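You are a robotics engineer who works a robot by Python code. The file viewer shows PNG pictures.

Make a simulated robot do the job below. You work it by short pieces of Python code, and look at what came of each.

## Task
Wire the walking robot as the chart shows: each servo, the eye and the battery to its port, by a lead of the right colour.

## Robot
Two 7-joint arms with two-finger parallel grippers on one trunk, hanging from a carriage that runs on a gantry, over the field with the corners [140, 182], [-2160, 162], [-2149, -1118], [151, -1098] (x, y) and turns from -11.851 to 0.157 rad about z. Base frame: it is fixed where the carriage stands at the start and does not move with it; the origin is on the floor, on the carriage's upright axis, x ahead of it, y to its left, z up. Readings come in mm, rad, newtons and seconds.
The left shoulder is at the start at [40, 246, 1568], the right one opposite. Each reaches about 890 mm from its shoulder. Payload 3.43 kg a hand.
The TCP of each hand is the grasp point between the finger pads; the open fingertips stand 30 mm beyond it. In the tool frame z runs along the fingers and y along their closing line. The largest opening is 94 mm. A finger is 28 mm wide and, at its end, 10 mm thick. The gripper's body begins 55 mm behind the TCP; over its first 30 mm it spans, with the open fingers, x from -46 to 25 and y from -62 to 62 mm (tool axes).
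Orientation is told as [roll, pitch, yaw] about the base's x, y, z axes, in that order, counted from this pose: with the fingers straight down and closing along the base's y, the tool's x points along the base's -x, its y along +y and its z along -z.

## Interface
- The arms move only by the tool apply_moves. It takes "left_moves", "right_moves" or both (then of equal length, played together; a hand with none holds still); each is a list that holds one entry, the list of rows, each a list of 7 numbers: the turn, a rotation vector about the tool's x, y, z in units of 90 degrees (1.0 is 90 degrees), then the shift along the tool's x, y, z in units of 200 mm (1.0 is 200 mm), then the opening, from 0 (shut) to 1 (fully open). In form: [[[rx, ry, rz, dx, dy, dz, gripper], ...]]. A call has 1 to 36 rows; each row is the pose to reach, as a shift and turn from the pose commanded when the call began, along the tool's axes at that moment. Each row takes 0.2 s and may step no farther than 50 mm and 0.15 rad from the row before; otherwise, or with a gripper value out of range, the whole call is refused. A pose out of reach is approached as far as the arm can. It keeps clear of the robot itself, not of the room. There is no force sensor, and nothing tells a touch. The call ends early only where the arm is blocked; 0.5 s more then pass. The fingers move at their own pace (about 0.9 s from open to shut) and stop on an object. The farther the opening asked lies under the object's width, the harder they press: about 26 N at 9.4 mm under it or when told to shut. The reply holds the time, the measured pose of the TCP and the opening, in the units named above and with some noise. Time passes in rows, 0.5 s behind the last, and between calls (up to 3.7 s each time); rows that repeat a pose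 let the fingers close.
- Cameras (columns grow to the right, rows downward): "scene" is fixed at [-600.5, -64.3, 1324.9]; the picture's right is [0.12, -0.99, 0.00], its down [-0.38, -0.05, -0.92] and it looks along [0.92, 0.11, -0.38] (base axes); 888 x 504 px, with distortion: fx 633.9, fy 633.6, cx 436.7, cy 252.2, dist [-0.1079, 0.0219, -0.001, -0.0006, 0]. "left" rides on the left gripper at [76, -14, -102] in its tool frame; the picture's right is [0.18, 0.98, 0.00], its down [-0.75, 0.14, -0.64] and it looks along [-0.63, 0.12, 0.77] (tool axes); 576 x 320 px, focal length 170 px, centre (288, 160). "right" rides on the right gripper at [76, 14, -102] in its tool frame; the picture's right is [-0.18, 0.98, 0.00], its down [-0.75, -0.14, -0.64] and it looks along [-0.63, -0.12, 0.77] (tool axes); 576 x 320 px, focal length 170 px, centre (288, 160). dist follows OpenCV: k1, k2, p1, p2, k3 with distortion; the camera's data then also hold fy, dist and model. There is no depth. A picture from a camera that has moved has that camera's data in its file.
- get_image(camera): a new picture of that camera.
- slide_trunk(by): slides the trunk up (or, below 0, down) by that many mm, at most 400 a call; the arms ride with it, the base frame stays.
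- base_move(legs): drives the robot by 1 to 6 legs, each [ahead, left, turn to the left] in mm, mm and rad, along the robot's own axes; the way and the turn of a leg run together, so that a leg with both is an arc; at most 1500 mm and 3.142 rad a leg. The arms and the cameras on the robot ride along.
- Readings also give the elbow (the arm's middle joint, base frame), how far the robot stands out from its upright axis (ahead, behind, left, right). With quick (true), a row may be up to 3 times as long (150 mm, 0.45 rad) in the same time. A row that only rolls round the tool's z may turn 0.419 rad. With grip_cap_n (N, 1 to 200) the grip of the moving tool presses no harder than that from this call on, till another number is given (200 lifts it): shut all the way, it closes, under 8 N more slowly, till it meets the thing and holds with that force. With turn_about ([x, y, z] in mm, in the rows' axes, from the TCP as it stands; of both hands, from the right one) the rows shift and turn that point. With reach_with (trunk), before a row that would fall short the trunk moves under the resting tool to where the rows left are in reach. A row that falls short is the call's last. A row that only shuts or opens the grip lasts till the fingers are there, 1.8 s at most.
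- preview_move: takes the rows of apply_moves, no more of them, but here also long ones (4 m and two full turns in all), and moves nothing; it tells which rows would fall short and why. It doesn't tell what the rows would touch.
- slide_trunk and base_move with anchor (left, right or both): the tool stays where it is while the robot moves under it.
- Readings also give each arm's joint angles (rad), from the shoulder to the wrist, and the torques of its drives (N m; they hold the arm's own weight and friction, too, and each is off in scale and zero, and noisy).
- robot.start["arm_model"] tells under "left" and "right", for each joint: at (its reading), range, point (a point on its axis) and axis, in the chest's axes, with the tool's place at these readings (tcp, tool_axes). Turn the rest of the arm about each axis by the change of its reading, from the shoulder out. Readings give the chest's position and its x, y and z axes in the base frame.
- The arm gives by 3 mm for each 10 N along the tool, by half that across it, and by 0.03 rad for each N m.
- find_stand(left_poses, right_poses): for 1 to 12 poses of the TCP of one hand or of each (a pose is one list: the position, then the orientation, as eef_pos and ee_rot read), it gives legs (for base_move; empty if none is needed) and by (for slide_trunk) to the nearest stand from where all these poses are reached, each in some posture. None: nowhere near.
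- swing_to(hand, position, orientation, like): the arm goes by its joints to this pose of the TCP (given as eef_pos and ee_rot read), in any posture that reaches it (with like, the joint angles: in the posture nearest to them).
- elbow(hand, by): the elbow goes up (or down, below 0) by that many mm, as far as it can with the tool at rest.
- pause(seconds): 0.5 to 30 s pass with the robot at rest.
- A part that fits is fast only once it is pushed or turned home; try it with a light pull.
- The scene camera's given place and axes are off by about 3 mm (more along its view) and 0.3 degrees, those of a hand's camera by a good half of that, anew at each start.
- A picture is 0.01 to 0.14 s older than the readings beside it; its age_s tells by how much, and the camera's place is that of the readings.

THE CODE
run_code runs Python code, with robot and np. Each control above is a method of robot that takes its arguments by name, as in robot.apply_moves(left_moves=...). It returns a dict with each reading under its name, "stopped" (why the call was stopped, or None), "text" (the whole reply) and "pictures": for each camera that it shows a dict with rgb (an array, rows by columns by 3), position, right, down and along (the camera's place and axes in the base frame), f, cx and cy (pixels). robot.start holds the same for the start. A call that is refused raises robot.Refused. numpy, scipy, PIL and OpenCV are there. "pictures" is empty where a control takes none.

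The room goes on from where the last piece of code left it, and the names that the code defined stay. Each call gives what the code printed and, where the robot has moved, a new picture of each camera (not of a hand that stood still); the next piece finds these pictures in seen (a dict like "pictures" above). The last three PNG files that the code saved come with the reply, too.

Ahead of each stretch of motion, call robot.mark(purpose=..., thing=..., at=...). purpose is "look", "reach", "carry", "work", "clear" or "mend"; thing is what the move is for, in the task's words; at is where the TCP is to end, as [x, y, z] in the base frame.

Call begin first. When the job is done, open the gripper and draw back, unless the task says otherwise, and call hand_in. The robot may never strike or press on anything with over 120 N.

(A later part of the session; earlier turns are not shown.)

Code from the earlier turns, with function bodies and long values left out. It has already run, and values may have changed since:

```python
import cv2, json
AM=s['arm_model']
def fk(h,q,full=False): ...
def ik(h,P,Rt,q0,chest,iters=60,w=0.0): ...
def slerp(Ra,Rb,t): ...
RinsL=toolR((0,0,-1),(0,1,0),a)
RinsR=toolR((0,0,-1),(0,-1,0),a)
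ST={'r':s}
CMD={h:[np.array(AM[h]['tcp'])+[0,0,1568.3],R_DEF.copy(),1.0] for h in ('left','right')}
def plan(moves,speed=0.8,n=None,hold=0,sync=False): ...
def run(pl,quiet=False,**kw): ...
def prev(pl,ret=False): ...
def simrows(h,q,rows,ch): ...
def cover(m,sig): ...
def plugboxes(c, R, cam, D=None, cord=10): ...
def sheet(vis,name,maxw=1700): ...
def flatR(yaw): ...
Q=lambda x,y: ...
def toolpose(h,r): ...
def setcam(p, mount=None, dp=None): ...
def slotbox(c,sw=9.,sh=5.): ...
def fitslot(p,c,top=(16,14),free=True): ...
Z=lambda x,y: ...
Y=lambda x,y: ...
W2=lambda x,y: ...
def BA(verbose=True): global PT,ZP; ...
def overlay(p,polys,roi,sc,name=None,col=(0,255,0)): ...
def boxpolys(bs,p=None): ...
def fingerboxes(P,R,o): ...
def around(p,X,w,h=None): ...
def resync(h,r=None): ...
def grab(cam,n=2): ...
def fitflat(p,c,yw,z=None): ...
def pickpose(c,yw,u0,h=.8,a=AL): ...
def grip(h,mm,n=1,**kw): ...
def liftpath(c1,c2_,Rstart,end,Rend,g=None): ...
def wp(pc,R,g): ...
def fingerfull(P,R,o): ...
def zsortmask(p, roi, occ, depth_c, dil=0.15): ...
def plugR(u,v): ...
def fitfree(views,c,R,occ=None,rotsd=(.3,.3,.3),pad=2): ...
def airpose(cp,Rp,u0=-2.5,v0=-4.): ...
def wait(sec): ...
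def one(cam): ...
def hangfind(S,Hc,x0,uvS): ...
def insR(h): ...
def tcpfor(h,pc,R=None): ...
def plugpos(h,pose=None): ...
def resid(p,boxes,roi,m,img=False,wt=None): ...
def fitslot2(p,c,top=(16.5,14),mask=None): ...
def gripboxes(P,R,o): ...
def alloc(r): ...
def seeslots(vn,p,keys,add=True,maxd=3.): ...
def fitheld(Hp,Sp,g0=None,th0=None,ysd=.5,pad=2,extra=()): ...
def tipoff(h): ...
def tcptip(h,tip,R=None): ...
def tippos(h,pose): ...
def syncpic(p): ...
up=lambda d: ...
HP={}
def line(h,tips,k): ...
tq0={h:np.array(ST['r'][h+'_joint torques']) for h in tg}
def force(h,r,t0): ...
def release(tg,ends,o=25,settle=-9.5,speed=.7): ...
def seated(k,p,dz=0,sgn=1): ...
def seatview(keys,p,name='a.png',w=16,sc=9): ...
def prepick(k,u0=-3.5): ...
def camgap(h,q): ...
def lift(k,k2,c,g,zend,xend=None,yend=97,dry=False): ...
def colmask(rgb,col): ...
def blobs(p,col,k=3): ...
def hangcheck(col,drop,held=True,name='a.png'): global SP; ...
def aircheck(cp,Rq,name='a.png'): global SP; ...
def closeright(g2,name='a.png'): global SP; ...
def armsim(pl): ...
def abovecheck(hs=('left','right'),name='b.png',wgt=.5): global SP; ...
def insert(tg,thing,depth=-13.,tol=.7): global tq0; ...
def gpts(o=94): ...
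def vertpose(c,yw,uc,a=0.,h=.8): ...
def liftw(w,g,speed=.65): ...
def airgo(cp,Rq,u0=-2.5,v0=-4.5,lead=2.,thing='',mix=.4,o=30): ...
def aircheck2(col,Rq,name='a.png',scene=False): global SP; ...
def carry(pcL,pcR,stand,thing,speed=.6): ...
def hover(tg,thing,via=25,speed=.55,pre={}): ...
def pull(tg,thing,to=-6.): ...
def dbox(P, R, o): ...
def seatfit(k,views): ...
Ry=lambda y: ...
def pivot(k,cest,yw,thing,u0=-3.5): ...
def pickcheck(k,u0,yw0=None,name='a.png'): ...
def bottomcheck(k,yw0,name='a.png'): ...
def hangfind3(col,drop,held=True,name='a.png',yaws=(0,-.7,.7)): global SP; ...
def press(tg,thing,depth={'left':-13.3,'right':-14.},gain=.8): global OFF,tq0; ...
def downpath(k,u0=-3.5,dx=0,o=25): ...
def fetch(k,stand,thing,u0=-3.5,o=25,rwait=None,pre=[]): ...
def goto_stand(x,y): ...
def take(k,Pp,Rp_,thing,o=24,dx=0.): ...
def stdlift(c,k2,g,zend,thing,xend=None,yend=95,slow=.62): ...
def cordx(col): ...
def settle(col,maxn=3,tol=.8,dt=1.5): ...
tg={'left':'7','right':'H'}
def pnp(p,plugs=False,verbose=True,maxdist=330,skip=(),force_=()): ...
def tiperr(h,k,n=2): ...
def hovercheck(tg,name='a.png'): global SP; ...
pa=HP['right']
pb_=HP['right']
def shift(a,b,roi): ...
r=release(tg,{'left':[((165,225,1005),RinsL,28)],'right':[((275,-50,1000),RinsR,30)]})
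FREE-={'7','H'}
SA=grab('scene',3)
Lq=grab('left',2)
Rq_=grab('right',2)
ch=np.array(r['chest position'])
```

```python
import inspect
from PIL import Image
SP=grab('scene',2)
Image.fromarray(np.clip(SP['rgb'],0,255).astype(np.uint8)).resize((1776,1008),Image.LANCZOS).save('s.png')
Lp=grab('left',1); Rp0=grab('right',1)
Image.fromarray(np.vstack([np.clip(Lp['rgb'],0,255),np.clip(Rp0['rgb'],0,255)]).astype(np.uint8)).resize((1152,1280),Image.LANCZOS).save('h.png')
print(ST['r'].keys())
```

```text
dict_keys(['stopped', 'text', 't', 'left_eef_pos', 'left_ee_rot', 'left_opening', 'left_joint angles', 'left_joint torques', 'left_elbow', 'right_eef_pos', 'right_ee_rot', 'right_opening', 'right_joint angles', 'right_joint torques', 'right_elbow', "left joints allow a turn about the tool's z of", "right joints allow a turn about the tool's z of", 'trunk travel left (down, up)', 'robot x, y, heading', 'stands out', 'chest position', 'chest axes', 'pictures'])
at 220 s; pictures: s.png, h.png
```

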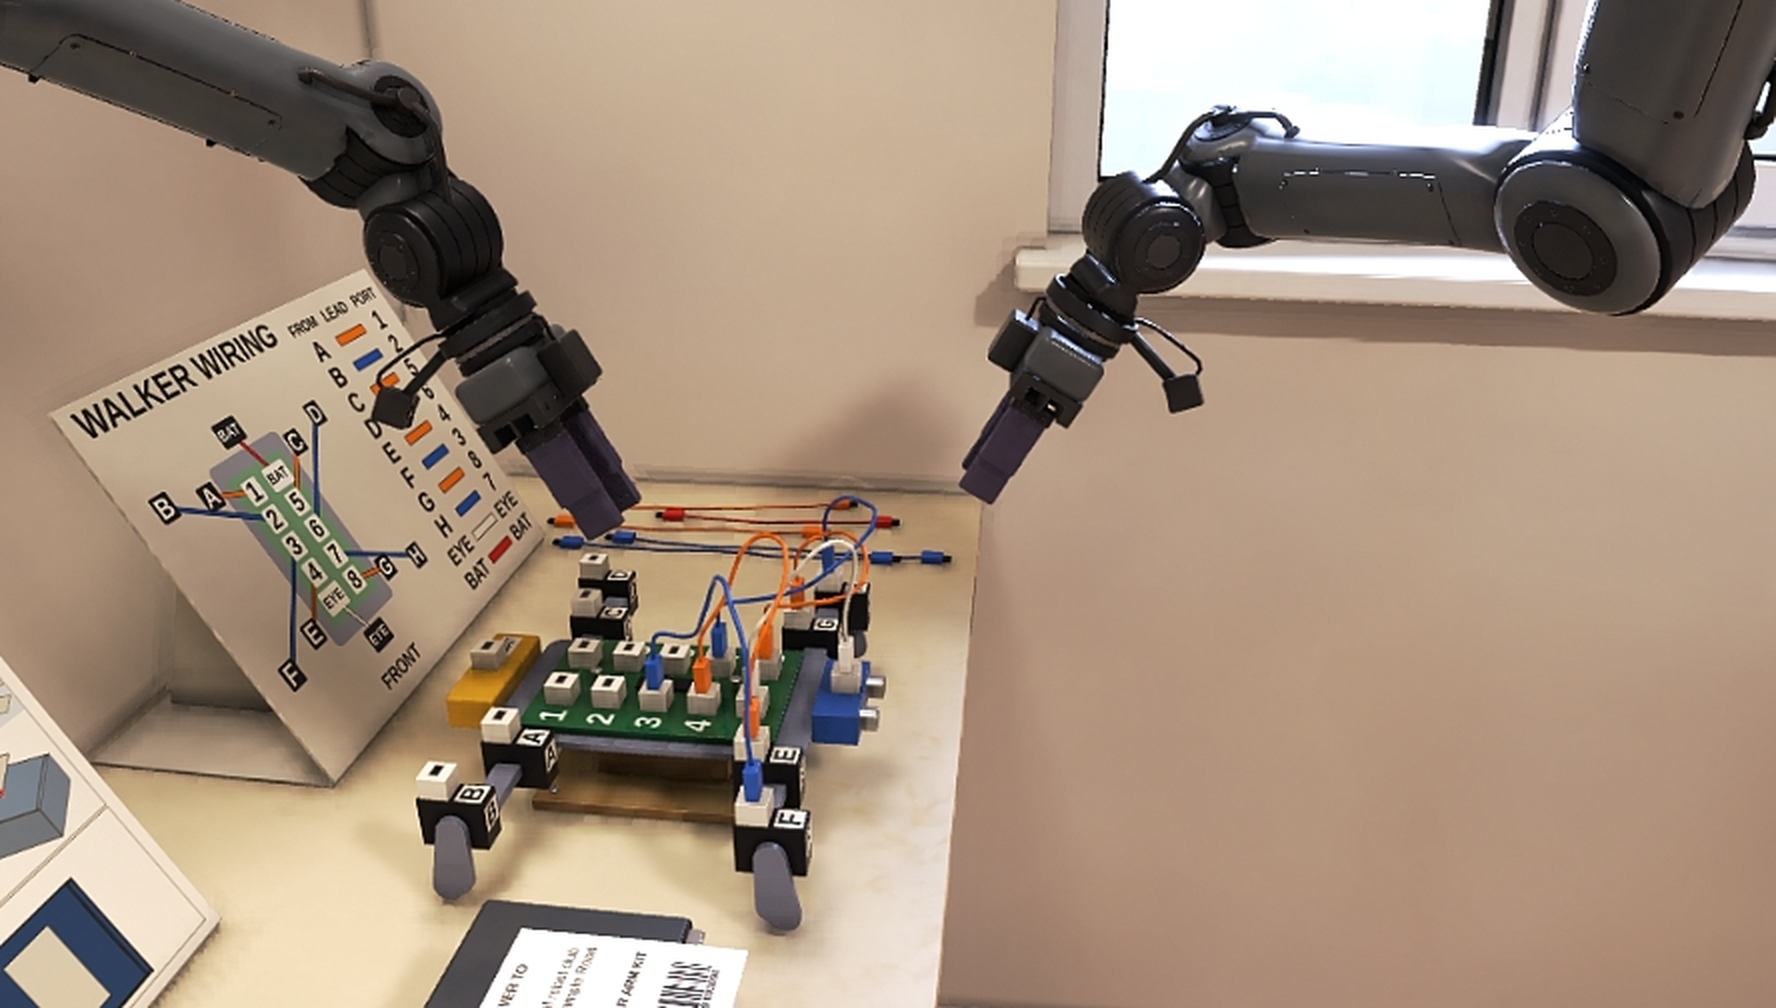

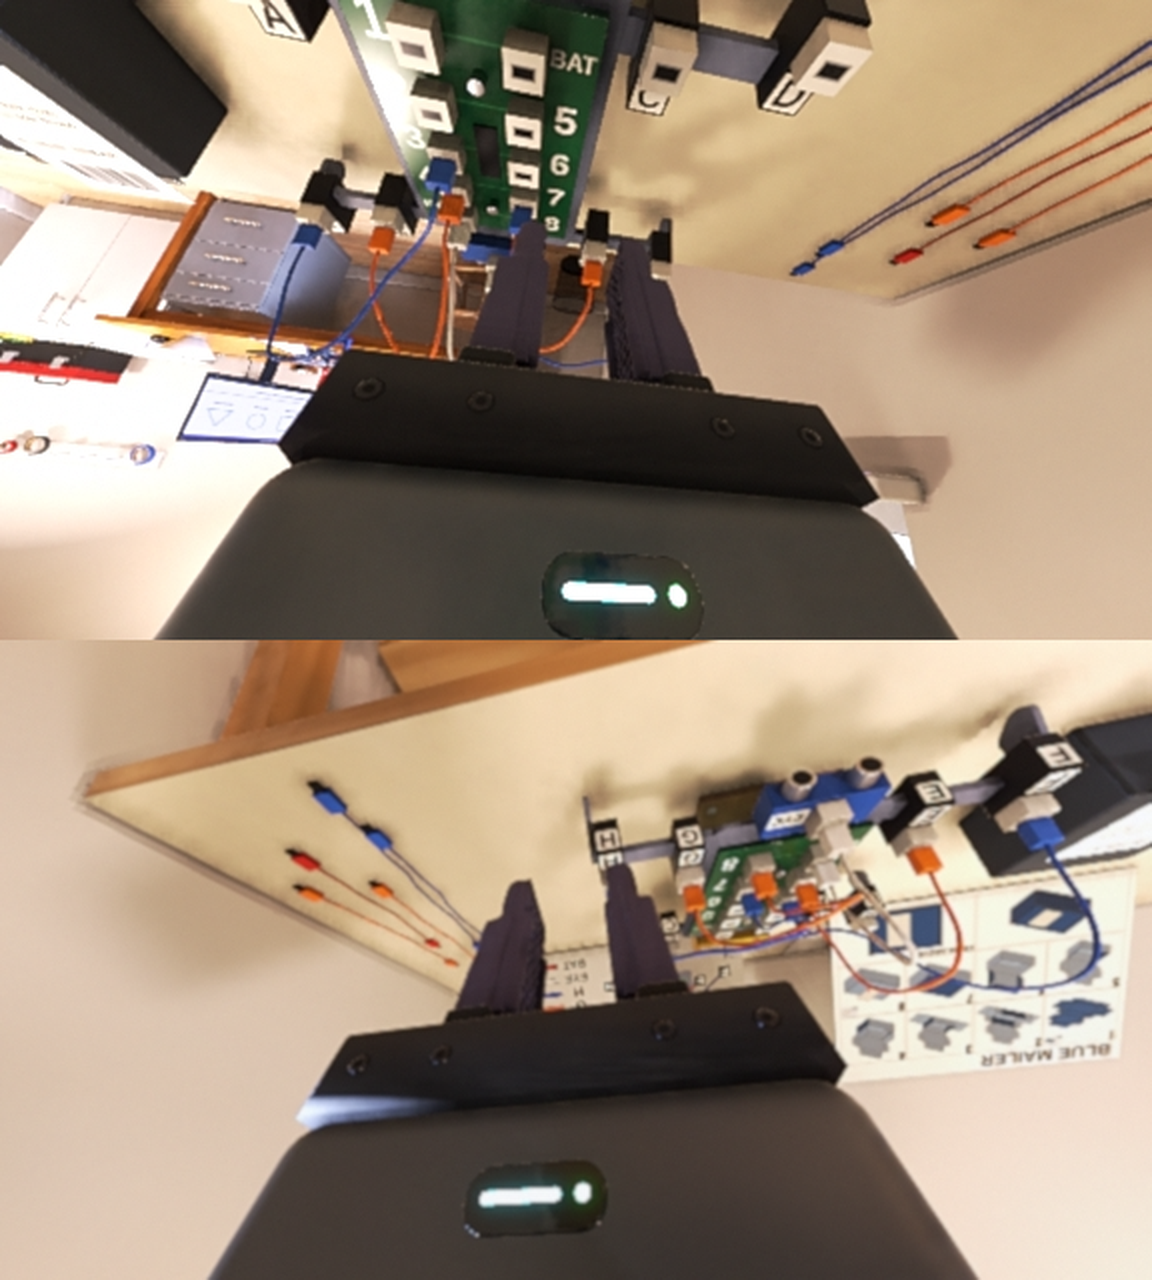

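```python
import copy
def simplan(h,way,ch,q0=None,start=None):
    c0=np.array(ST['r']['chest position']); ch=np.array([ch[0],ch[1],c0[2] if len(ch)<3 else ch[2]]); sv=copy.deepcopy(CMD[h])
    if start is None: CMD[h][0]=CMD[h][0]+ch-c0
    else: CMD[h][0]=np.array(start[0],float); CMD[h][1]=start[1]
    try: pl=plan({h:way},speed=.75)
    finally: CMD[h]=sv
    qs,cl,w,pts=simrows(h,np.array(ST['r'][h+'_joint angles']) if q0 is None else q0,pl[h],ch)
    return qs[-1],dict(q=qs[-1].round(2).tolist(),elbow=pts[3].round().tolist(),gap=round(min(camgap(h,q) for q in qs)),err=round(float(w),2),cl={k:round(v) for k,v in cl.items() if v<80})
print(ST['r']['left_joint angles'],ST['r']['right_joint angles'],ST['r']['left_elbow'],ST['r']['right_elbow'])
for st in [(0,-55),(60,-55),(60,-80),(114,-55),(114,-80),(135,-55),(135,-80)]:
    way=downpath('o2L')+[(*pickpose(PT['o2L'],0,-3.5),24)]
    print(st,simplan('left',way,st)[1])
```

```text
[0.48, 1.117, -1.044, 1.761, -0.941, 0.002, 0.356] [0.567, 0.237, -0.771, 1.264, -1.218, -0.559, 0.349] [-54.5, 483.3, 1359.2] [49.3, -358.2, 1233.3]
(0, -55) {'q': [0.67, 0.06, -1.23, 0.11, 0.0, -1.21, -0.76], 'elbow': [245.0, 231.0, 1236.0], 'gap': 115, 'err': 0.1, 'cl': {'table': 76, 'wallx': 64, 'wally': 30}}
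(60, -55) {'q': [0.68, 0.08, -1.45, 0.13, -0.56, -1.16, -0.14], 'elbow': [316.0, 187.0, 1242.0], 'gap': 119, 'err': 0.0, 'cl': {'table': 55, 'wallx': 48, 'wally': 29}}
(60, -80) {'q': [0.67, 0.12, -1.46, 0.14, -0.55, -1.13, -0.16], 'elbow': [315.0, 175.0, 1241.0], 'gap': 122, 'err': 0.0, 'cl': {'table': 55, 'wallx': 52, 'wally': 53}}
(114, -55) {'q': [0.66, 0.23, -1.58, 0.46, -1.04, -1.19, 0.42], 'elbow': [361.0, 237.0, 1239.0], 'gap': 125, 'err': 0.0, 'cl': {'table': 55, 'wallx': 34, 'wally': 28}}
(114, -80) {'q': [0.66, 0.29, -1.57, 0.51, -0.99, -1.2, 0.37], 'elbow': [357.0, 234.0, 1241.0], 'gap': 124, 'err': 0.0, 'cl': {'table': 55, 'wallx': 39, 'wally': 52}}
(135, -55) {'q': [0.59, 0.33, -1.44, 0.64, -1.04, -1.35, 0.4], 'elbow': [363.0, 271.0, 1233.0], 'gap': 110, 'err': 0.0, 'cl': {'table': 55, 'wallx': 34, 'wally': 27}}
(135, -80) {'q': [0.63, 0.34, -1.55, 0.61, -1.06, -1.24, 0.46], 'elbow': [370.0, 251.0, 1239.0], 'gap': 122, 'err': 0.0, 'cl': {'table': 55, 'wallx': 35, 'wally': 51}}
at 220 s; pictures: none, as the robot has not moved
```

```python
for k in ['redL','o1L','b2L','b1L']:
  for st in [(90,-80),(114,-80),(140,-80),(140,-120),(140,-40)]:
    way=downpath(k)+[(*pickpose(PT[k],0,-3.5),24)]
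    q,d=simplan('left',way,st); p,R,pts,ax=fk('left',q,True)
    print(k,st,d,(pts[4:]+[st[0],st[1],1505])[:,0].round())
print(ST['r']['trunk travel left (down, up)'],ST['r']['stands out'],ST['r']['robot x, y, heading'])
```

```text
redL (90, -80) {'q': [0.66, -0.03, -1.36, 0.15, -0.46, -1.3, -0.22], 'elbow': [341.0, 127.0, 1241.0], 'gap': 109, 'err': 0.0, 'cl': {'table': 55, 'wallx': 11, 'wally': 54}} [516. 533. 533.]
redL (114, -80) {'q': [0.67, -0.07, -1.51, 0.08, -0.78, -1.2, 0.11], 'elbow': [365.0, 112.0, 1243.0], 'gap': 119, 'err': 0.0, 'cl': {'table': 55, 'wallx': 6, 'wally': 54, 'sill': 72}} [541. 533. 533.]
redL (140, -80) {'q': [0.67, -0.08, -1.68, 0.09, -1.03, -1.08, 0.41], 'elbow': [384.0, 107.0, 1239.0], 'gap': 132, 'err': 0.0, 'cl': {'table': 55, 'wallx': 5, 'wally': 53, 'sill': 52}} [561. 533. 533.]
redL (140, -120) {'q': [0.62, 0.2, -1.42, 0.5, -0.96, -1.36, 0.31], 'elbow': [380.0, 165.0, 1232.0], 'gap': 107, 'err': 0.0, 'cl': {'table': 55, 'wallx': 6}} [556. 533. 533.]
redL (140, -40) {'q': [0.65, -0.14, -1.55, 0.07, -0.93, -1.21, 0.3], 'elbow': [382.0, 128.0, 1243.0], 'gap': 121, 'err': 0.0, 'cl': {'table': 55, 'wallx': 6, 'wally': 14, 'sill': 42}} [555. 533. 533.]
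o1L (90, -80) {'q': [0.65, 0.11, -1.33, 0.17, -0.29, -1.21, -0.43], 'elbow': [342.0, 172.0, 1239.0], 'gap': 117, 'err': 0.0, 'cl': {'table': 55, 'wallx': 10, 'wally': 54}} [517. 548. 548.]
o1L (114, -80) {'q': [0.68, 0.11, -1.53, 0.18, -0.71, -1.13, 0.02], 'elbow': [369.0, 172.0, 1242.0], 'gap': 122, 'err': 0.0, 'cl': {'table': 55, 'wallx': 4, 'wally': 53}} [549. 548. 548.]
o1L (140, -80) {'q': [0.67, 0.2, -1.57, 0.38, -0.93, -1.17, 0.29], 'elbow': [391.0, 203.0, 1240.0], 'gap': 124, 'err': 0.0, 'cl': {'table': 55, 'wallx': -3, 'wally': 53}} [568. 548. 548.]
o1L (140, -120) {'q': [0.67, 0.29, -1.56, 0.44, -0.86, -1.16, 0.21], 'elbow': [386.0, 194.0, 1243.0], 'gap': 123, 'err': 0.0, 'cl': {'table': 55, 'wallx': 5}} [563. 548. 548.]
o1L (140, -40) {'q': [0.68, 0.09, -1.58, 0.28, -0.96, -1.17, 0.32], 'elbow': [393.0, 205.0, 1239.0], 'gap': 124, 'err': 0.0, 'cl': {'table': 55, 'wallx': -9, 'wally': 14}} [570. 548. 548.]
b2L (90, -80) {'q': [0.59, 0.34, -1.44, 0.66, -1.06, -1.36, 0.43], 'elbow': [316.0, 250.0, 1232.0], 'gap': 110, 'err': 0.0, 'cl': {'table': 55, 'wally': 51}} [486. 454. 454.]
b2L (114, -80) {'q': [0.74, 0.15, -2.21, 0.56, -1.33, -0.69, 1.02], 'elbow': [370.0, 193.0, 1243.0], 'gap': 135, 'err': 0.0, 'cl': {'table': 55, 'wallx': 77, 'wally': 48}} [497. 454. 454.]
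b2L (140, -80) {'q': [0.77, 0.16, -2.34, 0.7, -1.37, -0.61, 1.19], 'elbow': [399.0, 198.0, 1247.0], 'gap': 134, 'err': 0.0, 'cl': {'table': 55, 'wallx': 76, 'wally': 40}} [496. 454. 454.]
b2L (140, -120) {'q': [0.52, 0.49, -1.46, 0.85, -1.14, -1.37, 0.57], 'elbow': [340.0, 258.0, 1235.0], 'gap': 114, 'err': 0.0, 'cl': {'table': 55, 'wallx': 79, 'wally': 73}} [496. 454. 454.]
b2L (140, -40) {'q': [0.78, 0.02, -2.51, 0.66, -1.39, -0.42, 1.29], 'elbow': [400.0, 196.0, 1245.0], 'gap': 138, 'err': 0.0, 'cl': {'table': 55, 'wallx': 76, 'wally': 9}} [485. 454. 454.]
b1L (90, -80) {'q': [0.66, -0.08, -1.96, 0.06, -1.15, -0.82, 0.59], 'elbow': [327.0, 111.0, 1233.0], 'gap': 137, 'err': 0.0, 'cl': {'table': 55, 'wallx': 63, 'wally': 52}} [505. 473. 473.]
b1L (114, -80) {'q': [0.69, -0.06, -2.4, 0.28, -1.33, -0.45, 0.99], 'elbow': [352.0, 124.0, 1231.0], 'gap': 140, 'err': 0.0, 'cl': {'table': 55, 'wallx': 61, 'wally': 50}} [502. 473. 473.]
b1L (140, -80) {'q': [0.76, -0.01, -2.49, 0.54, -1.38, -0.41, 1.2], 'elbow': [394.0, 143.0, 1241.0], 'gap': 139, 'err': 0.0, 'cl': {'table': 55, 'wallx': 60, 'wally': 45}} [502. 473. 473.]
b1L (140, -120) {'q': [0.76, 0.13, -2.3, 0.6, -1.35, -0.62, 1.1], 'elbow': [398.0, 146.0, 1244.0], 'gap': 134, 'err': 0.0, 'cl': {'table': 55, 'wallx': 59, 'wally': 77}} [513. 473. 473.]
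b1L (140, -40) {'q': [0.7, -0.13, -2.54, 0.4, -1.41, -0.34, 1.18], 'elbow': [377.0, 146.0, 1234.0], 'gap': 143, 'err': 0.0, 'cl': {'table': 55, 'wallx': 61, 'wally': 11}} [497. 473. 473.]
[-657.0, 124.0] [533.0, 94.0, 617.0, 388.0] [-192.5, -56.8, 0.002]
at 220 s; pictures: none, as the robot has not moved
```

```python
HS={'left':np.array([-9.1,0,31.9]),'right':np.array([-8.3,0,32.1])}
def simins(kl,kr,st,z=1505):
    out={}
    for h,k in (('left',kl),('right',kr)):
        way=[tcptip(h,PT[k]+up(120)),tcptip(h,PT[k]+up(-9))]
        out[h]=simplan(h,way,(*st,z))[1]
    return out
for kl,kr,sts in [('A','1',[(-330,-55),(-330,-20),(-290,-55),(-290,-20),(-370,-20)]),('B','2',[(-340,-55),(-340,-20),(-380,-55)]),('bat','BAT',[(-260,-55),(-260,-20),(-300,-30)]),('C','5',[(-250,-55),(-250,-20)]),('D','6',[(-220,-55),(-220,-80)])]:
    for st in sts:
        o=simins(kl,kr,st); print(kl,kr,st); print('   L',o['left']); print('   R',o['right'])
```

```text
A 1 (-330, -55)
   L {'q': [0.43, 1.06, -1.09, 1.5, -0.85, 0.13, 0.15], 'elbow': [-199.0, 474.0, 1339.0], 'gap': 184, 'err': 0.0, 'cl': {'wally': -1}}
   R {'q': [0.68, -0.37, -1.12, 0.53, -0.7, -0.47, 0.19], 'elbow': [-87.0, -152.0, 1276.0], 'gap': 152, 'err': 0.04, 'cl': {}}
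A 1 (-330, -20)
   L {'q': [0.42, 1.03, -1.09, 1.55, -0.84, 0.06, 0.2], 'elbow': [-195.0, 502.0, 1329.0], 'gap': 184, 'err': 0.0, 'cl': {'wally': -30}}
   R {'q': [0.66, -0.3, -1.08, 0.6, -0.75, -0.51, 0.18], 'elbow': [-85.0, -139.0, 1265.0], 'gap': 152, 'err': 0.0, 'cl': {}}
A 1 (-290, -55)
   L {'q': [0.34, 1.14, -1.09, 1.61, -0.76, 0.11, 0.17], 'elbow': [-182.0, 488.0, 1353.0], 'gap': 184, 'err': 0.0, 'cl': {'wally': -11}}
   R {'q': [0.61, -0.35, -1.15, 0.64, -0.7, -0.55, 0.23], 'elbow': [-62.0, -159.0, 1260.0], 'gap': 150, 'err': 0.0, 'cl': {}}
A 1 (-290, -20)
   L {'q': [0.34, 1.1, -1.1, 1.66, -0.75, 0.04, 0.22], 'elbow': [-178.0, 516.0, 1342.0], 'gap': 183, 'err': 0.0, 'cl': {'wally': -40}}
   R {'q': [0.57, -0.21, -1.13, 0.84, -0.75, -0.6, 0.27], 'elbow': [-64.0, -167.0, 1238.0], 'gap': 150, 'err': 0.0, 'cl': {}}
A 1 (-370, -20)
   L {'q': [0.51, 0.94, -1.09, 1.41, -0.91, 0.09, 0.17], 'elbow': [-209.0, 484.0, 1320.0], 'gap': 184, 'err': 0.0, 'cl': {'wally': -15}}
   R {'q': [0.7, -0.37, -0.87, 0.41, -0.71, -0.54, -0.07], 'elbow': [-123.0, -123.0, 1276.0], 'gap': 155, 'err': 0.03, 'cl': {}}
B 2 (-340, -55)
   L {'q': [0.31, 1.18, -1.1, 1.62, -0.73, 0.14, 0.16], 'elbow': [-239.0, 494.0, 1362.0], 'gap': 184, 'err': 0.0, 'cl': {'wally': -15}}
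   R {'q': [0.7, -0.35, -1.06, 0.49, -0.74, -0.47, 0.13], 'elbow': [-90.0, -159.0, 1278.0], 'gap': 153, 'err': 0.0, 'cl': {}}
B 2 (-340, -20)
   L {'q': [0.31, 1.14, -1.1, 1.68, -0.73, 0.06, 0.21], 'elbow': [-236.0, 523.0, 1351.0], 'gap': 184, 'err': 0.0, 'cl': {'wally': -46}}
   R {'q': [0.64, -0.21, -1.05, 0.72, -0.8, -0.53, 0.19], 'elbow': [-93.0, -170.0, 1253.0], 'gap': 153, 'err': 0.0, 'cl': {}}
B 2 (-380, -55)
   L {'q': [0.4, 1.1, -1.09, 1.51, -0.83, 0.15, 0.14], 'elbow': [-257.0, 481.0, 1347.0], 'gap': 184, 'err': 0.0, 'cl': {'wally': -6}}
   R {'q': [0.77, -0.37, -0.87, 0.3, -0.77, -0.49, -0.02], 'elbow': [-134.0, -162.0, 1273.0], 'gap': 155, 'err': 0.13, 'cl': {}}
bat BAT (-260, -55)
   L {'q': [0.47, 1.07, -1.09, 1.37, -0.9, 0.22, 0.07], 'elbow': [-123.0, 475.0, 1344.0], 'gap': 184, 'err': 0.0, 'cl': {'wally': -3, 'chart': 53}}
   R {'q': [0.66, -0.37, -1.16, 0.56, -0.7, -0.49, 0.23], 'elbow': [-23.0, -151.0, 1271.0], 'gap': 151, 'err': 0.01, 'cl': {}}
bat BAT (-260, -20)
   L {'q': [0.46, 1.04, -1.09, 1.44, -0.88, 0.15, 0.13], 'elbow': [-121.0, 505.0, 1337.0], 'gap': 184, 'err': 0.0, 'cl': {'wally': -33, 'chart': 53}}
   R {'q': [0.6, -0.25, -1.11, 0.75, -0.75, -0.56, 0.23], 'elbow': [-26.0, -156.0, 1249.0], 'gap': 151, 'err': 0.0, 'cl': {}}
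bat BAT (-300, -30)
   L {'q': [0.56, 0.96, -1.1, 1.27, -0.96, 0.19, 0.07], 'elbow': [-133.0, 478.0, 1328.0], 'gap': 184, 'err': 0.0, 'cl': {'wally': -10, 'chart': 53}}
   R {'q': [0.67, -0.37, -0.95, 0.47, -0.7, -0.54, 0.02], 'elbow': [-55.0, -129.0, 1277.0], 'gap': 153, 'err': 0.02, 'cl': {}}
C 5 (-250, -55)
   L {'q': [0.64, 0.86, -1.11, 1.15, -1.01, 0.18, 0.05], 'elbow': [-55.0, 431.0, 1319.0], 'gap': 184, 'err': 0.0, 'cl': {'wally': 24}}
   R {'q': [0.59, -0.24, -1.12, 0.78, -0.75, -0.58, 0.25], 'elbow': [-20.0, -193.0, 1244.0], 'gap': 151, 'err': 0.0, 'cl': {}}
C 5 (-250, -20)
   L {'q': [0.63, 0.84, -1.11, 1.22, -0.99, 0.12, 0.11], 'elbow': [-54.0, 459.0, 1313.0], 'gap': 184, 'err': 0.0, 'cl': {'wally': -9}}
   R {'q': [0.55, -0.13, -1.09, 0.94, -0.79, -0.62, 0.27], 'elbow': [-25.0, -196.0, 1228.0], 'gap': 151, 'err': 0.0, 'cl': {}}
D 6 (-220, -55)
   L {'q': [0.74, 0.78, -1.15, 0.93, -1.07, 0.24, -0.04], 'elbow': [5.0, 408.0, 1320.0], 'gap': 184, 'err': 0.0, 'cl': {'wally': 25, 'chart': 77}}
   R {'q': [0.49, -0.09, -1.13, 1.05, -0.78, -0.66, 0.31], 'elbow': [-9.0, -242.0, 1217.0], 'gap': 150, 'err': 0.0, 'cl': {}}
D 6 (-220, -80)
   L {'q': [0.76, 0.78, -1.17, 0.85, -1.1, 0.29, -0.11], 'elbow': [10.0, 383.0, 1324.0], 'gap': 184, 'err': 0.0, 'cl': {'wally': 49, 'chart': 77}}
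   R {'q': [0.52, -0.17, -1.16, 0.95, -0.74, -0.64, 0.3], 'elbow': [-5.0, -242.0, 1226.0], 'gap': 149, 'err': 0.0, 'cl': {}}
at 220 s; pictures: none, as the robot has not moved
```

```python
def simelbow(h,q,by):
    q=np.array(q,float); p0,R0,pts,ax=fk(h,q,True); z0=pts[3][2]
    for i in range(200):
        p,R,pts,ax=fk(h,q,True)
        if abs(pts[3][2]-z0)>=abs(by): break
        J=np.vstack([np.cross(ax,p-pts).T/300,ax.T]); n=np.linalg.svd(J)[2][-1]
        s=np.sign((fk(h,q+n*.01,True)[2][3][2]-pts[3][2])*by); q=ik(h,p0,R0,q+s*n*.02,np.zeros(3),10)[0]
    return q
def liftway(c,zend,xe,yend=95,g=np.array([-9.,0,32])):
    Rs=pickpose(c,0,-3.5)[1]; y=c[1]; X=lambda t:c[0]+(xe-c[0])*t
    w=[((X(.02),y-2,845),.05),((X(.1),y-24,884),.4),((X(.3),min(y-60,262),930),.8),((X(.6),min(y-115,200),1000),1),((X(.9),yend+25,zend-55),1),((xe,yend,zend),1)]
    return [wp(pc,slerp(Rs,RinsL,f),g)+(0,) for pc,f in w]
def cycle(k,pst,zend,xe,by,kl,kr,ist,q=None,z=1505,start=None,dx=0,zc=1010):
    way=downpath(k,dx=dx)+[(*pickpose(PT[k],0,-3.5),24)]
    q,d=simplan('left',way,(*pst,z),q,start); print(' pick',d)
    lw=liftway(PT[k],zend,xe); q,d=simplan('left',lw,(*pst,z),q,way[-1]); print(' lift',d)
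    if by: q=simelbow('left',q,by); print(' elbow',q.round(2),(fk('left',q,True)[2][3]+[*pst,z]).round())
    sh=np.array([ist[0]-pst[0],ist[1]-pst[1],0]); a=tcpfor('left',[PT[kl][0],PT[kl][1],zc])
    q,d=simplan('left',[a],(*ist,z),q,(lw[-1][0]+sh,lw[-1][1])); print(' carry',d)
    b=tcptip('left',PT[kl]+up(-9)); q,d=simplan('left',[b],(*ist,z),q,a); print(' ins',d)
    return q
for by in (0,-60,-120):
    print('by',by); q=cycle('o2L',(114,-80),1105,440,by,'A','1',(-300,-50))
```

```text
by 0
 pick {'q': [0.66, 0.29, -1.57, 0.51, -0.99, -1.2, 0.37], 'elbow': [357.0, 234.0, 1241.0], 'gap': 124, 'err': 0.0, 'cl': {'table': 55, 'wallx': 39, 'wally': 52}}
 lift {'q': [0.7, 1.19, -1.09, 2.21, -1.05, -0.09, 0.8], 'elbow': [262.0, 471.0, 1399.0], 'gap': 124, 'err': 0.0, 'cl': {'table': 66, 'wallx': 44, 'wally': 36}}
 carry {'q': [0.52, 1.32, -1.17, 1.88, -0.81, 0.12, 0.37], 'elbow': [-194.0, 518.0, 1415.0], 'gap': 182, 'err': 0.0, 'cl': {'wally': -8}}
 ins {'q': [0.46, 1.14, -1.24, 1.6, -0.72, 0.13, 0.22], 'elbow': [-176.0, 492.0, 1358.0], 'gap': 186, 'err': 0.0, 'cl': {'wally': -5}}
by -60
 pick {'q': [0.66, 0.29, -1.57, 0.51, -0.99, -1.2, 0.37], 'elbow': [357.0, 234.0, 1241.0], 'gap': 124, 'err': 0.0, 'cl': {'table': 55, 'wallx': 39, 'wally': 52}}
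 lift {'q': [0.7, 1.19, -1.09, 2.21, -1.05, -0.09, 0.8], 'elbow': [262.0, 471.0, 1399.0], 'gap': 124, 'err': 0.0, 'cl': {'table': 66, 'wallx': 44, 'wally': 36}}
 elbow [ 0.33  1.05 -0.6   2.19 -1.3  -0.16  0.75] [ 238.  451. 1339.]
 carry {'q': [0.08, 1.21, -0.58, 1.85, -1.02, 0.04, 0.28], 'elbow': [-223.0, 507.0, 1371.0], 'gap': 180, 'err': 0.0, 'cl': {'wally': 3}}
 ins {'q': [0.11, 1.02, -0.69, 1.56, -0.97, 0.01, 0.06], 'elbow': [-214.0, 474.0, 1314.0], 'gap': 183, 'err': 0.0, 'cl': {'wally': 7}}
by -120
 pick {'q': [0.66, 0.29, -1.57, 0.51, -0.99, -1.2, 0.37], 'elbow': [357.0, 234.0, 1241.0], 'gap': 124, 'err': 0.0, 'cl': {'table': 55, 'wallx': 39, 'wally': 52}}
 lift {'q': [0.7, 1.19, -1.09, 2.21, -1.05, -0.09, 0.8], 'elbow': [262.0, 471.0, 1399.0], 'gap': 124, 'err': 0.0, 'cl': {'table': 66, 'wallx': 44, 'wally': 36}}
 elbow [ 0.22  0.94 -0.42  2.18 -1.44 -0.21  0.73] [ 227.  432. 1306.]
 carry {'q': [-0.06, 1.08, -0.32, 1.83, -1.19, -0.04, 0.22], 'elbow': [-241.0, 490.0, 1335.0], 'gap': 176, 'err': 0.0, 'cl': {'wally': 20}}
 ins {'q': [0.0, 0.92, -0.46, 1.53, -1.1, -0.08, -0.03], 'elbow': [-232.0, 457.0, 1288.0], 'gap': 180, 'err': 0.0, 'cl': {'wally': 23, 'chart': 79}}
at 220 s; pictures: none, as the robot has not moved
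```

```python
qL=np.array([0.7,1.19,-1.09,2.21,-1.05,-0.09,0.8]); qR=np.array(ST['r']['right_joint angles'])
def gridrow(kl,kr,st,z,zc=1010,qL=qL,qR=qR):
    out=[]
    for h,k,q in (('left',kl,qL),('right',kr,qR)):
        ch=np.array([*st,z],float); p,R,_,_=fk(h,q,True); a=tcpfor(h,[PT[k][0],PT[k][1],zc]); b=tcptip(h,PT[k]+up(-14)); ys=[];errs=[];qs=[]
        for P0,P1 in ((p+ch,a[0]),(a[0],b[0])):
            for t in np.linspace(0,1,10)[1:]:
                q,e,pts=ik(h,P0+(P1-P0)*t,a[1],q,ch,20); ys.append(pts[3][1]); errs.append(e); qs.append(q)
        out.append((max(ys[8:]),ys[-1],max(errs[8:]),q))
    return 'Lelbow max %.0f end %.0f q4 %.2f| R err %.3f q %s'%(out[0][0],out[0][1],out[0][3][3],out[1][2],out[1][3].round(2))
for z in (1505,1450,1400):
    for x in (-240,-290,-340):
        for y in (-55,-90,-120):
            print(z,x,y,gridrow('A','1',(x,y),z))
print(AM['right']['range'])
```

```text
1505 -240 -55 Lelbow max 524 end 502 q4 1.72| R err 0.000 q [ 0.5  -0.26 -1.22  0.87 -0.66 -0.64  0.29]
1505 -240 -90 Lelbow max 492 end 471 q4 1.66| R err 0.017 q [ 0.55 -0.37 -1.27  0.71 -0.62 -0.57  0.31]
1505 -240 -120 Lelbow max 463 end 444 q4 1.61| R err 0.173 q [ 0.48 -0.37 -1.12  0.7  -0.6  -0.69  0.16]
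1505 -290 -55 Lelbow max 516 end 489 q4 1.60| R err 0.000 q [ 0.61 -0.36 -1.13  0.61 -0.68 -0.54  0.19]
1505 -290 -90 Lelbow max 485 end 459 q4 1.54| R err 0.121 q [ 0.57 -0.37 -1.06  0.62 -0.65 -0.62  0.13]
1505 -290 -120 Lelbow max 457 end 432 q4 1.48| R err 0.193 q [ 0.69 -0.37 -1.44  0.63 -0.67 -0.38  0.51]
1505 -340 -55 Lelbow max 502 end 471 q4 1.46| R err 0.064 q [ 0.68 -0.37 -1.09  0.51 -0.69 -0.47  0.15]
1505 -340 -90 Lelbow max 472 end 441 q4 1.39| R err 0.167 q [ 0.63 -0.37 -1.01  0.54 -0.67 -0.56  0.09]
1505 -340 -120 Lelbow max 445 end 414 q4 1.32| R err 0.240 q [ 0.63 -0.37 -1.08  0.56 -0.66 -0.54  0.16]
1450 -240 -55 Lelbow max 530 end 517 q4 1.90| R err 0.000 q [ 0.53 -0.21 -1.19  1.07 -0.82 -0.75  0.47]
1450 -240 -90 Lelbow max 496 end 485 q4 1.84| R err 0.000 q [ 0.57 -0.33 -1.21  0.91 -0.76 -0.72  0.43]
1450 -240 -120 Lelbow max 466 end 457 q4 1.78| R err 0.108 q [ 0.55 -0.37 -1.16  0.83 -0.74 -0.75  0.36]
1450 -290 -55 Lelbow max 524 end 506 q4 1.78| R err 0.000 q [ 0.62 -0.28 -1.12  0.88 -0.83 -0.68  0.38]
1450 -290 -90 Lelbow max 492 end 475 q4 1.72| R err 0.019 q [ 0.74 -0.37 -1.31  0.73 -0.79 -0.5   0.53]
1450 -290 -120 Lelbow max 463 end 448 q4 1.66| R err 0.133 q [ 0.67 -0.37 -1.19  0.71 -0.8  -0.59  0.41]
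1450 -340 -55 Lelbow max 513 end 491 q4 1.63| R err 0.002 q [ 0.79 -0.37 -1.17  0.58 -0.83 -0.46  0.37]
1450 -340 -90 Lelbow max 482 end 461 q4 1.57| R err 0.083 q [ 0.78 -0.37 -1.23  0.63 -0.79 -0.46  0.43]
1450 -340 -120 Lelbow max 455 end 434 q4 1.51| R err 0.166 q [ 0.75 -0.37 -1.22  0.64 -0.79 -0.48  0.42]
1400 -240 -55 Lelbow max 531 end 525 q4 2.03| R err 0.000 q [ 0.57 -0.21 -1.14  1.2  -0.98 -0.83  0.63]
1400 -240 -90 Lelbow max 496 end 493 q4 1.98| R err 0.000 q [ 0.62 -0.31 -1.19  1.05 -0.92 -0.78  0.62]
1400 -240 -120 Lelbow max 466 end 464 q4 1.92| R err 0.022 q [ 0.75 -0.37 -1.37  0.95 -0.87 -0.62  0.76]
1400 -290 -55 Lelbow max 529 end 517 q4 1.92| R err 0.000 q [ 0.65 -0.25 -1.08  1.03 -0.98 -0.75  0.54]
1400 -290 -90 Lelbow max 495 end 486 q4 1.86| R err 0.000 q [ 0.73 -0.36 -1.17  0.86 -0.92 -0.65  0.57]
1400 -290 -120 Lelbow max 466 end 458 q4 1.80| R err 0.127 q [ 0.94 -0.37 -1.58  0.84 -0.86 -0.31  0.93]
1400 -340 -55 Lelbow max 520 end 504 q4 1.77| R err 0.000 q [ 0.75 -0.32 -1.02  0.8  -0.96 -0.66  0.42]
1400 -340 -90 Lelbow max 488 end 474 q4 1.71| R err 0.039 q [ 0.95 -0.37 -1.43  0.72 -0.88 -0.31  0.76]
1400 -340 -120 Lelbow max 460 end 446 q4 1.65| R err 0.165 q [ 1.02 -0.37 -1.63  0.76 -0.83 -0.17  0.93]
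[[-1.15192, 2.96706], [-0.40143, 2.56563], [-2.56563, 2.56563], [0.03491, 2.51327], [-1.46608, 1.46608], [-2.00713, 2.00713], [-3.00197, 3.00197]]
at 220 s; pictures: none, as the robot has not moved
```

```python
for kl,kr,xs,ys in [('A','1',(-170,-200,-230),(-95,-110)),('B','2',(-200,-230,-260),(-95,-115)),('bat','BAT',(-130,-160,-190),(-95,-110)),('C','5',(-130,-170,-210),(-95,-115)),('D','6',(-130,-170,-210),(-95,-115))]:
  print(kl,kr)
  for z in (1505,1460):
    for x in xs:
        for y in ys:
            print('  ',z,x,y,gridrow(kl,kr,(x,y),z))
```

```text
A 1
   1505 -170 -95 Lelbow max 491 end 478 q4 1.78| R err 0.000 q [ 0.44 -0.32 -1.36  0.9  -0.56 -0.69  0.36]
   1505 -170 -110 Lelbow max 476 end 464 q4 1.75| R err 0.005 q [ 0.42 -0.37 -1.32  0.83 -0.52 -0.7   0.28]
   1505 -200 -95 Lelbow max 490 end 474 q4 1.73| R err 0.000 q [ 0.48 -0.36 -1.3   0.8  -0.58 -0.65  0.32]
   1505 -200 -110 Lelbow max 476 end 460 q4 1.70| R err 0.049 q [ 0.42 -0.37 -1.21  0.78 -0.54 -0.71  0.19]
   1505 -230 -95 Lelbow max 488 end 469 q4 1.68| R err 0.019 q [ 0.53 -0.37 -1.28  0.73 -0.61 -0.59  0.31]
   1505 -230 -110 Lelbow max 474 end 455 q4 1.65| R err 0.104 q [ 0.47 -0.37 -1.16  0.72 -0.6  -0.68  0.18]
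   1460 -170 -95 Lelbow max 491 end 487 q4 1.92| R err 0.000 q [ 0.47 -0.28 -1.34  1.07 -0.69 -0.79  0.51]
   1460 -170 -110 Lelbow max 476 end 472 q4 1.89| R err 0.000 q [ 0.48 -0.33 -1.35  1.   -0.67 -0.77  0.49]
   1460 -200 -95 Lelbow max 491 end 484 q4 1.88| R err 0.000 q [ 0.51 -0.31 -1.29  0.98 -0.71 -0.75  0.46]
   1460 -200 -110 Lelbow max 476 end 470 q4 1.85| R err 0.000 q [ 0.52 -0.36 -1.29  0.91 -0.68 -0.73  0.45]
   1460 -230 -95 Lelbow max 491 end 480 q4 1.82| R err 0.000 q [ 0.55 -0.34 -1.23  0.88 -0.72 -0.7   0.41]
   1460 -230 -110 Lelbow max 476 end 466 q4 1.79| R err 0.017 q [ 0.6  -0.37 -1.31  0.84 -0.71 -0.64  0.48]
B 2
   1505 -200 -95 Lelbow max 491 end 482 q4 1.79| R err 0.000 q [ 0.45 -0.24 -1.29  0.97 -0.62 -0.69  0.34]
   1505 -200 -115 Lelbow max 471 end 463 q4 1.75| R err 0.000 q [ 0.47 -0.31 -1.3   0.87 -0.6  -0.67  0.33]
   1505 -230 -95 Lelbow max 491 end 479 q4 1.76| R err 0.000 q [ 0.5  -0.28 -1.24  0.86 -0.65 -0.65  0.3 ]
   1505 -230 -115 Lelbow max 471 end 460 q4 1.72| R err 0.000 q [ 0.52 -0.35 -1.24  0.75 -0.62 -0.62  0.28]
   1505 -260 -95 Lelbow max 491 end 475 q4 1.71| R err 0.000 q [ 0.55 -0.33 -1.19  0.73 -0.66 -0.59  0.25]
   1505 -260 -115 Lelbow max 471 end 457 q4 1.67| R err 0.022 q [ 0.59 -0.37 -1.26  0.67 -0.64 -0.54  0.31]
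   1460 -200 -95 Lelbow max 491 end 489 q4 1.94| R err 0.000 q [ 0.48 -0.2  -1.26  1.13 -0.75 -0.78  0.49]
   1460 -200 -115 Lelbow max 471 end 470 q4 1.90| R err 0.000 q [ 0.5  -0.27 -1.28  1.04 -0.72 -0.76  0.47]
   1460 -230 -95 Lelbow max 491 end 487 q4 1.90| R err 0.000 q [ 0.52 -0.23 -1.21  1.04 -0.77 -0.74  0.44]
   1460 -230 -115 Lelbow max 471 end 468 q4 1.86| R err 0.000 q [ 0.54 -0.3  -1.23  0.95 -0.74 -0.72  0.43]
   1460 -260 -95 Lelbow max 491 end 485 q4 1.85| R err 0.000 q [ 0.57 -0.27 -1.17  0.93 -0.78 -0.7   0.39]
   1460 -260 -115 Lelbow max 471 end 466 q4 1.81| R err 0.000 q [ 0.59 -0.34 -1.18  0.83 -0.75 -0.67  0.37]
bat BAT
   1505 -130 -95 Lelbow max 491 end 475 q4 1.62| R err 0.000 q [ 0.45 -0.33 -1.34  0.87 -0.57 -0.68  0.35]
   1505 -130 -110 Lelbow max 476 end 461 q4 1.59| R err 0.012 q [ 0.43 -0.37 -1.31  0.82 -0.53 -0.68  0.29]
   1505 -160 -95 Lelbow max 489 end 469 q4 1.56| R err 0.000 q [ 0.49 -0.37 -1.29  0.76 -0.59 -0.63  0.3 ]
   1505 -160 -110 Lelbow max 474 end 455 q4 1.52| R err 0.081 q [ 0.42 -0.37 -1.17  0.77 -0.55 -0.72  0.16]
   1505 -190 -95 Lelbow max 485 end 462 q4 1.49| R err 0.028 q [ 0.55 -0.37 -1.28  0.72 -0.61 -0.58  0.32]
   1505 -190 -110 Lelbow max 471 end 448 q4 1.45| R err 0.123 q [ 0.48 -0.37 -1.14  0.71 -0.6  -0.68  0.17]
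   1460 -130 -95 Lelbow max 491 end 485 q4 1.77| R err 0.000 q [ 0.48 -0.29 -1.33  1.05 -0.69 -0.78  0.5 ]
   1460 -130 -110 Lelbow max 476 end 470 q4 1.73| R err 0.000 q [ 0.49 -0.34 -1.33  0.97 -0.67 -0.76  0.48]
   1460 -160 -95 Lelbow max 491 end 481 q4 1.71| R err 0.000 q [ 0.52 -0.32 -1.27  0.96 -0.71 -0.74  0.45]
   1460 -160 -110 Lelbow max 476 end 466 q4 1.67| R err 0.000 q [ 0.54 -0.37 -1.28  0.88 -0.69 -0.71  0.44]
   1460 -190 -95 Lelbow max 490 end 475 q4 1.63| R err 0.000 q [ 0.56 -0.35 -1.22  0.85 -0.72 -0.69  0.4 ]
   1460 -190 -110 Lelbow max 475 end 461 q4 1.60| R err 0.025 q [ 0.61 -0.37 -1.31  0.82 -0.71 -0.63  0.48]
C 5
   1505 -130 -95 Lelbow max 479 end 452 q4 1.51| R err 0.000 q [ 0.42 -0.22 -1.33  1.03 -0.6  -0.72  0.37]
   1505 -130 -115 Lelbow max 460 end 434 q4 1.47| R err 0.000 q [ 0.44 -0.29 -1.34  0.94 -0.58 -0.7   0.36]
   1505 -170 -95 Lelbow max 469 end 438 q4 1.39| R err 0.000 q [ 0.48 -0.26 -1.26  0.91 -0.64 -0.67  0.32]
   1505 -170 -115 Lelbow max 450 end 420 q4 1.34| R err 0.000 q [ 0.5  -0.34 -1.26  0.8  -0.61 -0.64  0.3 ]
   1505 -210 -95 Lelbow max 455 end 420 q4 1.24| R err 0.000 q [ 0.55 -0.32 -1.19  0.74 -0.66 -0.6   0.25]
   1505 -210 -115 Lelbow max 437 end 401 q4 1.18| R err 0.021 q [ 0.58 -0.37 -1.26  0.67 -0.64 -0.54  0.31]
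   1460 -130 -95 Lelbow max 485 end 467 q4 1.66| R err 0.000 q [ 0.46 -0.19 -1.3   1.19 -0.73 -0.81  0.52]
   1460 -130 -115 Lelbow max 466 end 448 q4 1.62| R err 0.000 q [ 0.47 -0.25 -1.32  1.1  -0.71 -0.79  0.51]
   1460 -170 -95 Lelbow max 477 end 454 q4 1.54| R err 0.000 q [ 0.5  -0.22 -1.23  1.08 -0.76 -0.76  0.46]
   1460 -170 -115 Lelbow max 459 end 436 q4 1.49| R err 0.000 q [ 0.52 -0.29 -1.25  0.98 -0.73 -0.74  0.45]
   1460 -210 -95 Lelbow max 465 end 438 q4 1.40| R err 0.000 q [ 0.56 -0.27 -1.17  0.94 -0.78 -0.7   0.4 ]
   1460 -210 -115 Lelbow max 447 end 420 q4 1.35| R err 0.000 q [ 0.59 -0.34 -1.18  0.83 -0.75 -0.68  0.37]
D 6
   1505 -130 -95 Lelbow max 463 end 430 q4 1.27| R err 0.000 q [ 0.4  -0.11 -1.3   1.16 -0.63 -0.75  0.38]
   1505 -130 -115 Lelbow max 444 end 411 q4 1.22| R err 0.000 q [ 0.42 -0.18 -1.32  1.08 -0.61 -0.73  0.38]
   1505 -170 -95 Lelbow max 447 end 408 q4 1.10| R err 0.000 q [ 0.45 -0.15 -1.23  1.05 -0.68 -0.7   0.34]
   1505 -170 -115 Lelbow max 428 end 388 q4 1.04| R err 0.000 q [ 0.47 -0.22 -1.25  0.96 -0.65 -0.68  0.33]
   1505 -210 -95 Lelbow max 426 end 377 q4 0.87| R err 0.000 q [ 0.51 -0.21 -1.17  0.91 -0.7  -0.64  0.28]
   1505 -210 -115 Lelbow max 407 end 353 q4 0.78| R err 0.000 q [ 0.53 -0.28 -1.18  0.81 -0.68 -0.62  0.27]
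   1460 -130 -95 Lelbow max 472 end 448 q4 1.43| R err 0.000 q [ 0.43 -0.09 -1.27  1.31 -0.77 -0.83  0.52]
   1460 -130 -115 Lelbow max 454 end 429 q4 1.38| R err 0.000 q [ 0.45 -0.15 -1.29  1.23 -0.75 -0.82  0.52]
   1460 -170 -95 Lelbow max 458 end 429 q4 1.27| R err 0.000 q [ 0.47 -0.13 -1.2   1.2  -0.81 -0.79  0.48]
   1460 -170 -115 Lelbow max 439 end 410 q4 1.21| R err 0.000 q [ 0.49 -0.19 -1.22  1.12 -0.78 -0.77  0.47]
   1460 -210 -95 Lelbow max 439 end 404 q4 1.07| R err 0.000 q [ 0.53 -0.17 -1.15  1.07 -0.83 -0.73  0.42]
   1460 -210 -115 Lelbow max 420 end 383 q4 1.00| R err 0.000 q [ 0.55 -0.23 -1.16  0.99 -0.8  -0.71  0.41]
at 220 s; pictures: none, as the robot has not moved
```

```python
qa=np.array(ST['r']['left_joint angles'])
for k,zend,sts in [('o2L',1105,(10,40,70,100)),('redL',1065,(40,70,100)),('o1L',1105,(50,80,110)),('b2L',1154,(0,30,60)),('b1L',1154,(10,40,70))]:
  for x in sts:
    st=(x,-100,1460); dx=-max(0,PT[k][0]-470)
    way=downpath(k,dx=dx)+[(*pickpose(PT[k],0,-3.5),24)]
    q,d=simplan('left',way,st,qa); print(k,x,'pick',d)
    lw=liftway(PT[k],zend,min(440,x+390)); q,d=simplan('left',lw,st,q,way[-1]); print('        lift',d)
```

```text
o2L 10 pick {'q': [0.78, 0.14, -1.46, 0.13, -0.62, -1.11, -0.2], 'elbow': [291.0, 163.0, 1221.0], 'gap': 123, 'err': 0.0, 'cl': {'table': 55, 'wallx': 58, 'wally': 72}}
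        lift {'q': [1.17, 1.18, -1.41, 2.08, -1.06, 0.11, 0.85], 'elbow': [196.0, 448.0, 1403.0], 'gap': 130, 'err': 0.0, 'cl': {'table': 66, 'wallx': 59, 'wally': 62}}
o2L 40 pick {'q': [0.79, 0.24, -1.59, 0.35, -0.96, -1.1, 0.2], 'elbow': [318.0, 198.0, 1222.0], 'gap': 127, 'err': 0.0, 'cl': {'table': 55, 'wallx': 49, 'wally': 71}}
        lift {'q': [0.85, 1.13, -1.01, 2.07, -1.22, 0.05, 0.8], 'elbow': [216.0, 442.0, 1362.0], 'gap': 129, 'err': 0.0, 'cl': {'table': 66, 'wallx': 53, 'wally': 65}}
o2L 70 pick {'q': [0.76, 0.34, -1.58, 0.56, -1.12, -1.17, 0.4], 'elbow': [337.0, 231.0, 1221.0], 'gap': 126, 'err': 0.0, 'cl': {'table': 55, 'wallx': 41, 'wally': 70}}
        lift {'q': [0.79, 1.17, -0.97, 2.13, -1.21, 0.04, 0.82], 'elbow': [232.0, 448.0, 1362.0], 'gap': 127, 'err': 0.0, 'cl': {'table': 66, 'wallx': 46, 'wally': 57}}
o2L 100 pick {'q': [0.85, 0.29, -2.02, 0.63, -1.32, -0.83, 0.82], 'elbow': [381.0, 217.0, 1230.0], 'gap': 140, 'err': 0.0, 'cl': {'table': 55, 'wallx': 34, 'wally': 62}}
        lift {'q': [1.24, 1.29, -1.56, 2.25, -0.97, 0.07, 0.89], 'elbow': [257.0, 463.0, 1421.0], 'gap': 154, 'err': 0.0, 'cl': {'table': 66, 'wallx': 37, 'wally': 44}}
redL 40 pick {'q': [0.77, -0.01, -1.37, 0.12, -0.62, -1.27, -0.18], 'elbow': [321.0, 112.0, 1222.0], 'gap': 111, 'err': 0.0, 'cl': {'table': 55, 'wallx': 17, 'wally': 72}}
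        lift {'q': [0.99, 1.15, -1.32, 2.01, -1.04, 0.05, 0.76], 'elbow': [224.0, 442.0, 1375.0], 'gap': 117, 'err': 0.0, 'cl': {'table': 65, 'wallx': 23, 'wally': 68}}
redL 70 pick {'q': [0.78, -0.05, -1.59, 0.08, -0.99, -1.11, 0.23], 'elbow': [348.0, 100.0, 1221.0], 'gap': 126, 'err': 0.0, 'cl': {'table': 55, 'wallx': 21, 'wally': 71, 'sill': 53}}
        lift {'q': [1.17, 1.2, -1.57, 2.09, -0.93, 0.05, 0.8], 'elbow': [250.0, 450.0, 1400.0], 'gap': 136, 'err': 0.0, 'cl': {'table': 65, 'wallx': 17, 'wally': 60, 'sill': 79}}
redL 100 pick {'q': [0.77, -0.11, -2.01, 0.06, -1.26, -0.75, 0.61], 'elbow': [362.0, 82.0, 1211.0], 'gap': 151, 'err': 0.0, 'cl': {'table': 55, 'wallx': 21, 'wally': 67, 'sill': 42}}
        lift {'q': [1.49, 1.23, -1.99, 2.19, -0.77, 0.04, 0.84], 'elbow': [277.0, 457.0, 1436.0], 'gap': 165, 'err': 0.0, 'cl': {'table': 65, 'wallx': 22, 'wally': 53, 'sill': 50}}
o1L 50 pick {'q': [0.78, 0.12, -1.42, 0.13, -0.59, -1.15, -0.23], 'elbow': [332.0, 155.0, 1221.0], 'gap': 120, 'err': 0.0, 'cl': {'table': 55, 'wallx': 14, 'wally': 71}}
        lift {'q': [1.12, 1.18, -1.36, 2.08, -1.08, 0.1, 0.84], 'elbow': [234.0, 448.0, 1398.0], 'gap': 127, 'err': 0.0, 'cl': {'table': 66, 'wallx': 15, 'wally': 62}}
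o1L 80 pick {'q': [0.79, 0.2, -1.56, 0.32, -0.95, -1.13, 0.19], 'elbow': [359.0, 185.0, 1221.0], 'gap': 125, 'err': 0.0, 'cl': {'table': 55, 'wallx': 5, 'wally': 68}}
        lift {'q': [0.78, 1.2, -0.98, 2.17, -1.19, 0.03, 0.84], 'elbow': [236.0, 452.0, 1367.0], 'gap': 127, 'err': 0.0, 'cl': {'table': 66, 'wallx': 9, 'wally': 58}}
o1L 110 pick {'q': [0.82, 0.21, -1.84, 0.41, -1.21, -0.93, 0.56], 'elbow': [390.0, 186.0, 1222.0], 'gap': 139, 'err': 0.0, 'cl': {'table': 55, 'wallx': -6, 'wally': 59}}
        lift {'q': [1.05, 1.31, -1.35, 2.28, -1.02, 0.04, 0.88], 'elbow': [256.0, 465.0, 1407.0], 'gap': 146, 'err': 0.0, 'cl': {'table': 66, 'wallx': -2, 'wally': 45}}
b2L 0 pick {'q': [0.79, 0.22, -1.61, 0.39, -1.07, -1.12, 0.33], 'elbow': [278.0, 191.0, 1221.0], 'gap': 128, 'err': 0.0, 'cl': {'table': 55, 'wally': 72}}
        lift {'q': [0.93, 1.15, -0.95, 2.13, -1.31, 0.13, 0.9], 'elbow': [180.0, 445.0, 1378.0], 'gap': 130, 'err': 0.0, 'cl': {'table': 66, 'wally': 61}}
b2L 30 pick {'q': [0.84, 0.18, -2.04, 0.46, -1.3, -0.77, 0.75], 'elbow': [313.0, 180.0, 1224.0], 'gap': 141, 'err': 0.0, 'cl': {'table': 55, 'wally': 71}}
        lift {'q': [1.36, 1.21, -1.49, 2.15, -1.1, 0.19, 0.94], 'elbow': [215.0, 453.0, 1432.0], 'gap': 156, 'err': 0.0, 'cl': {'table': 66, 'wally': 54}}
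b2L 60 pick {'q': [0.9, 0.2, -2.29, 0.67, -1.37, -0.59, 1.02], 'elbow': [351.0, 190.0, 1235.0], 'gap': 144, 'err': 0.0, 'cl': {'table': 55, 'wally': 70}}
        lift {'q': [1.62, 1.23, -1.8, 2.19, -0.98, 0.21, 0.98], 'elbow': [242.0, 456.0, 1460.0], 'gap': 165, 'err': 0.0, 'cl': {'table': 66, 'wally': 50}}
b1L 10 pick {'q': [0.79, -0.01, -1.69, 0.08, -1.02, -1.01, 0.27], 'elbow': [288.0, 113.0, 1219.0], 'gap': 134, 'err': 0.0, 'cl': {'table': 55, 'wallx': 73, 'wally': 72}}
        lift {'q': [1.33, 1.21, -1.45, 2.15, -1.11, 0.19, 0.94], 'elbow': [194.0, 453.0, 1428.0], 'gap': 146, 'err': 0.0, 'cl': {'table': 66, 'wallx': 78, 'wally': 56}}
b1L 40 pick {'q': [0.78, -0.07, -2.34, 0.15, -1.31, -0.45, 0.76], 'elbow': [302.0, 102.0, 1206.0], 'gap': 145, 'err': 0.0, 'cl': {'table': 55, 'wallx': 72, 'wally': 71}}
        lift {'q': [1.75, 1.2, -1.95, 2.16, -0.92, 0.24, 0.98], 'elbow': [231.0, 451.0, 1475.0], 'gap': 173, 'err': 0.0, 'cl': {'table': 66, 'wally': 58}}
b1L 70 pick {'q': [0.9, 0.03, -2.48, 0.58, -1.39, -0.38, 1.09], 'elbow': [361.0, 138.0, 1230.0], 'gap': 148, 'err': 0.0, 'cl': {'table': 55, 'wallx': 70, 'wally': 70}}
        lift {'q': [1.79, 1.23, -2.01, 2.23, -0.91, 0.22, 1.0], 'elbow': [248.0, 457.0, 1478.0], 'gap': 172, 'err': 0.0, 'cl': {'table': 66, 'wally': 51}}
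at 220 s; pictures: none, as the robot has not moved
```

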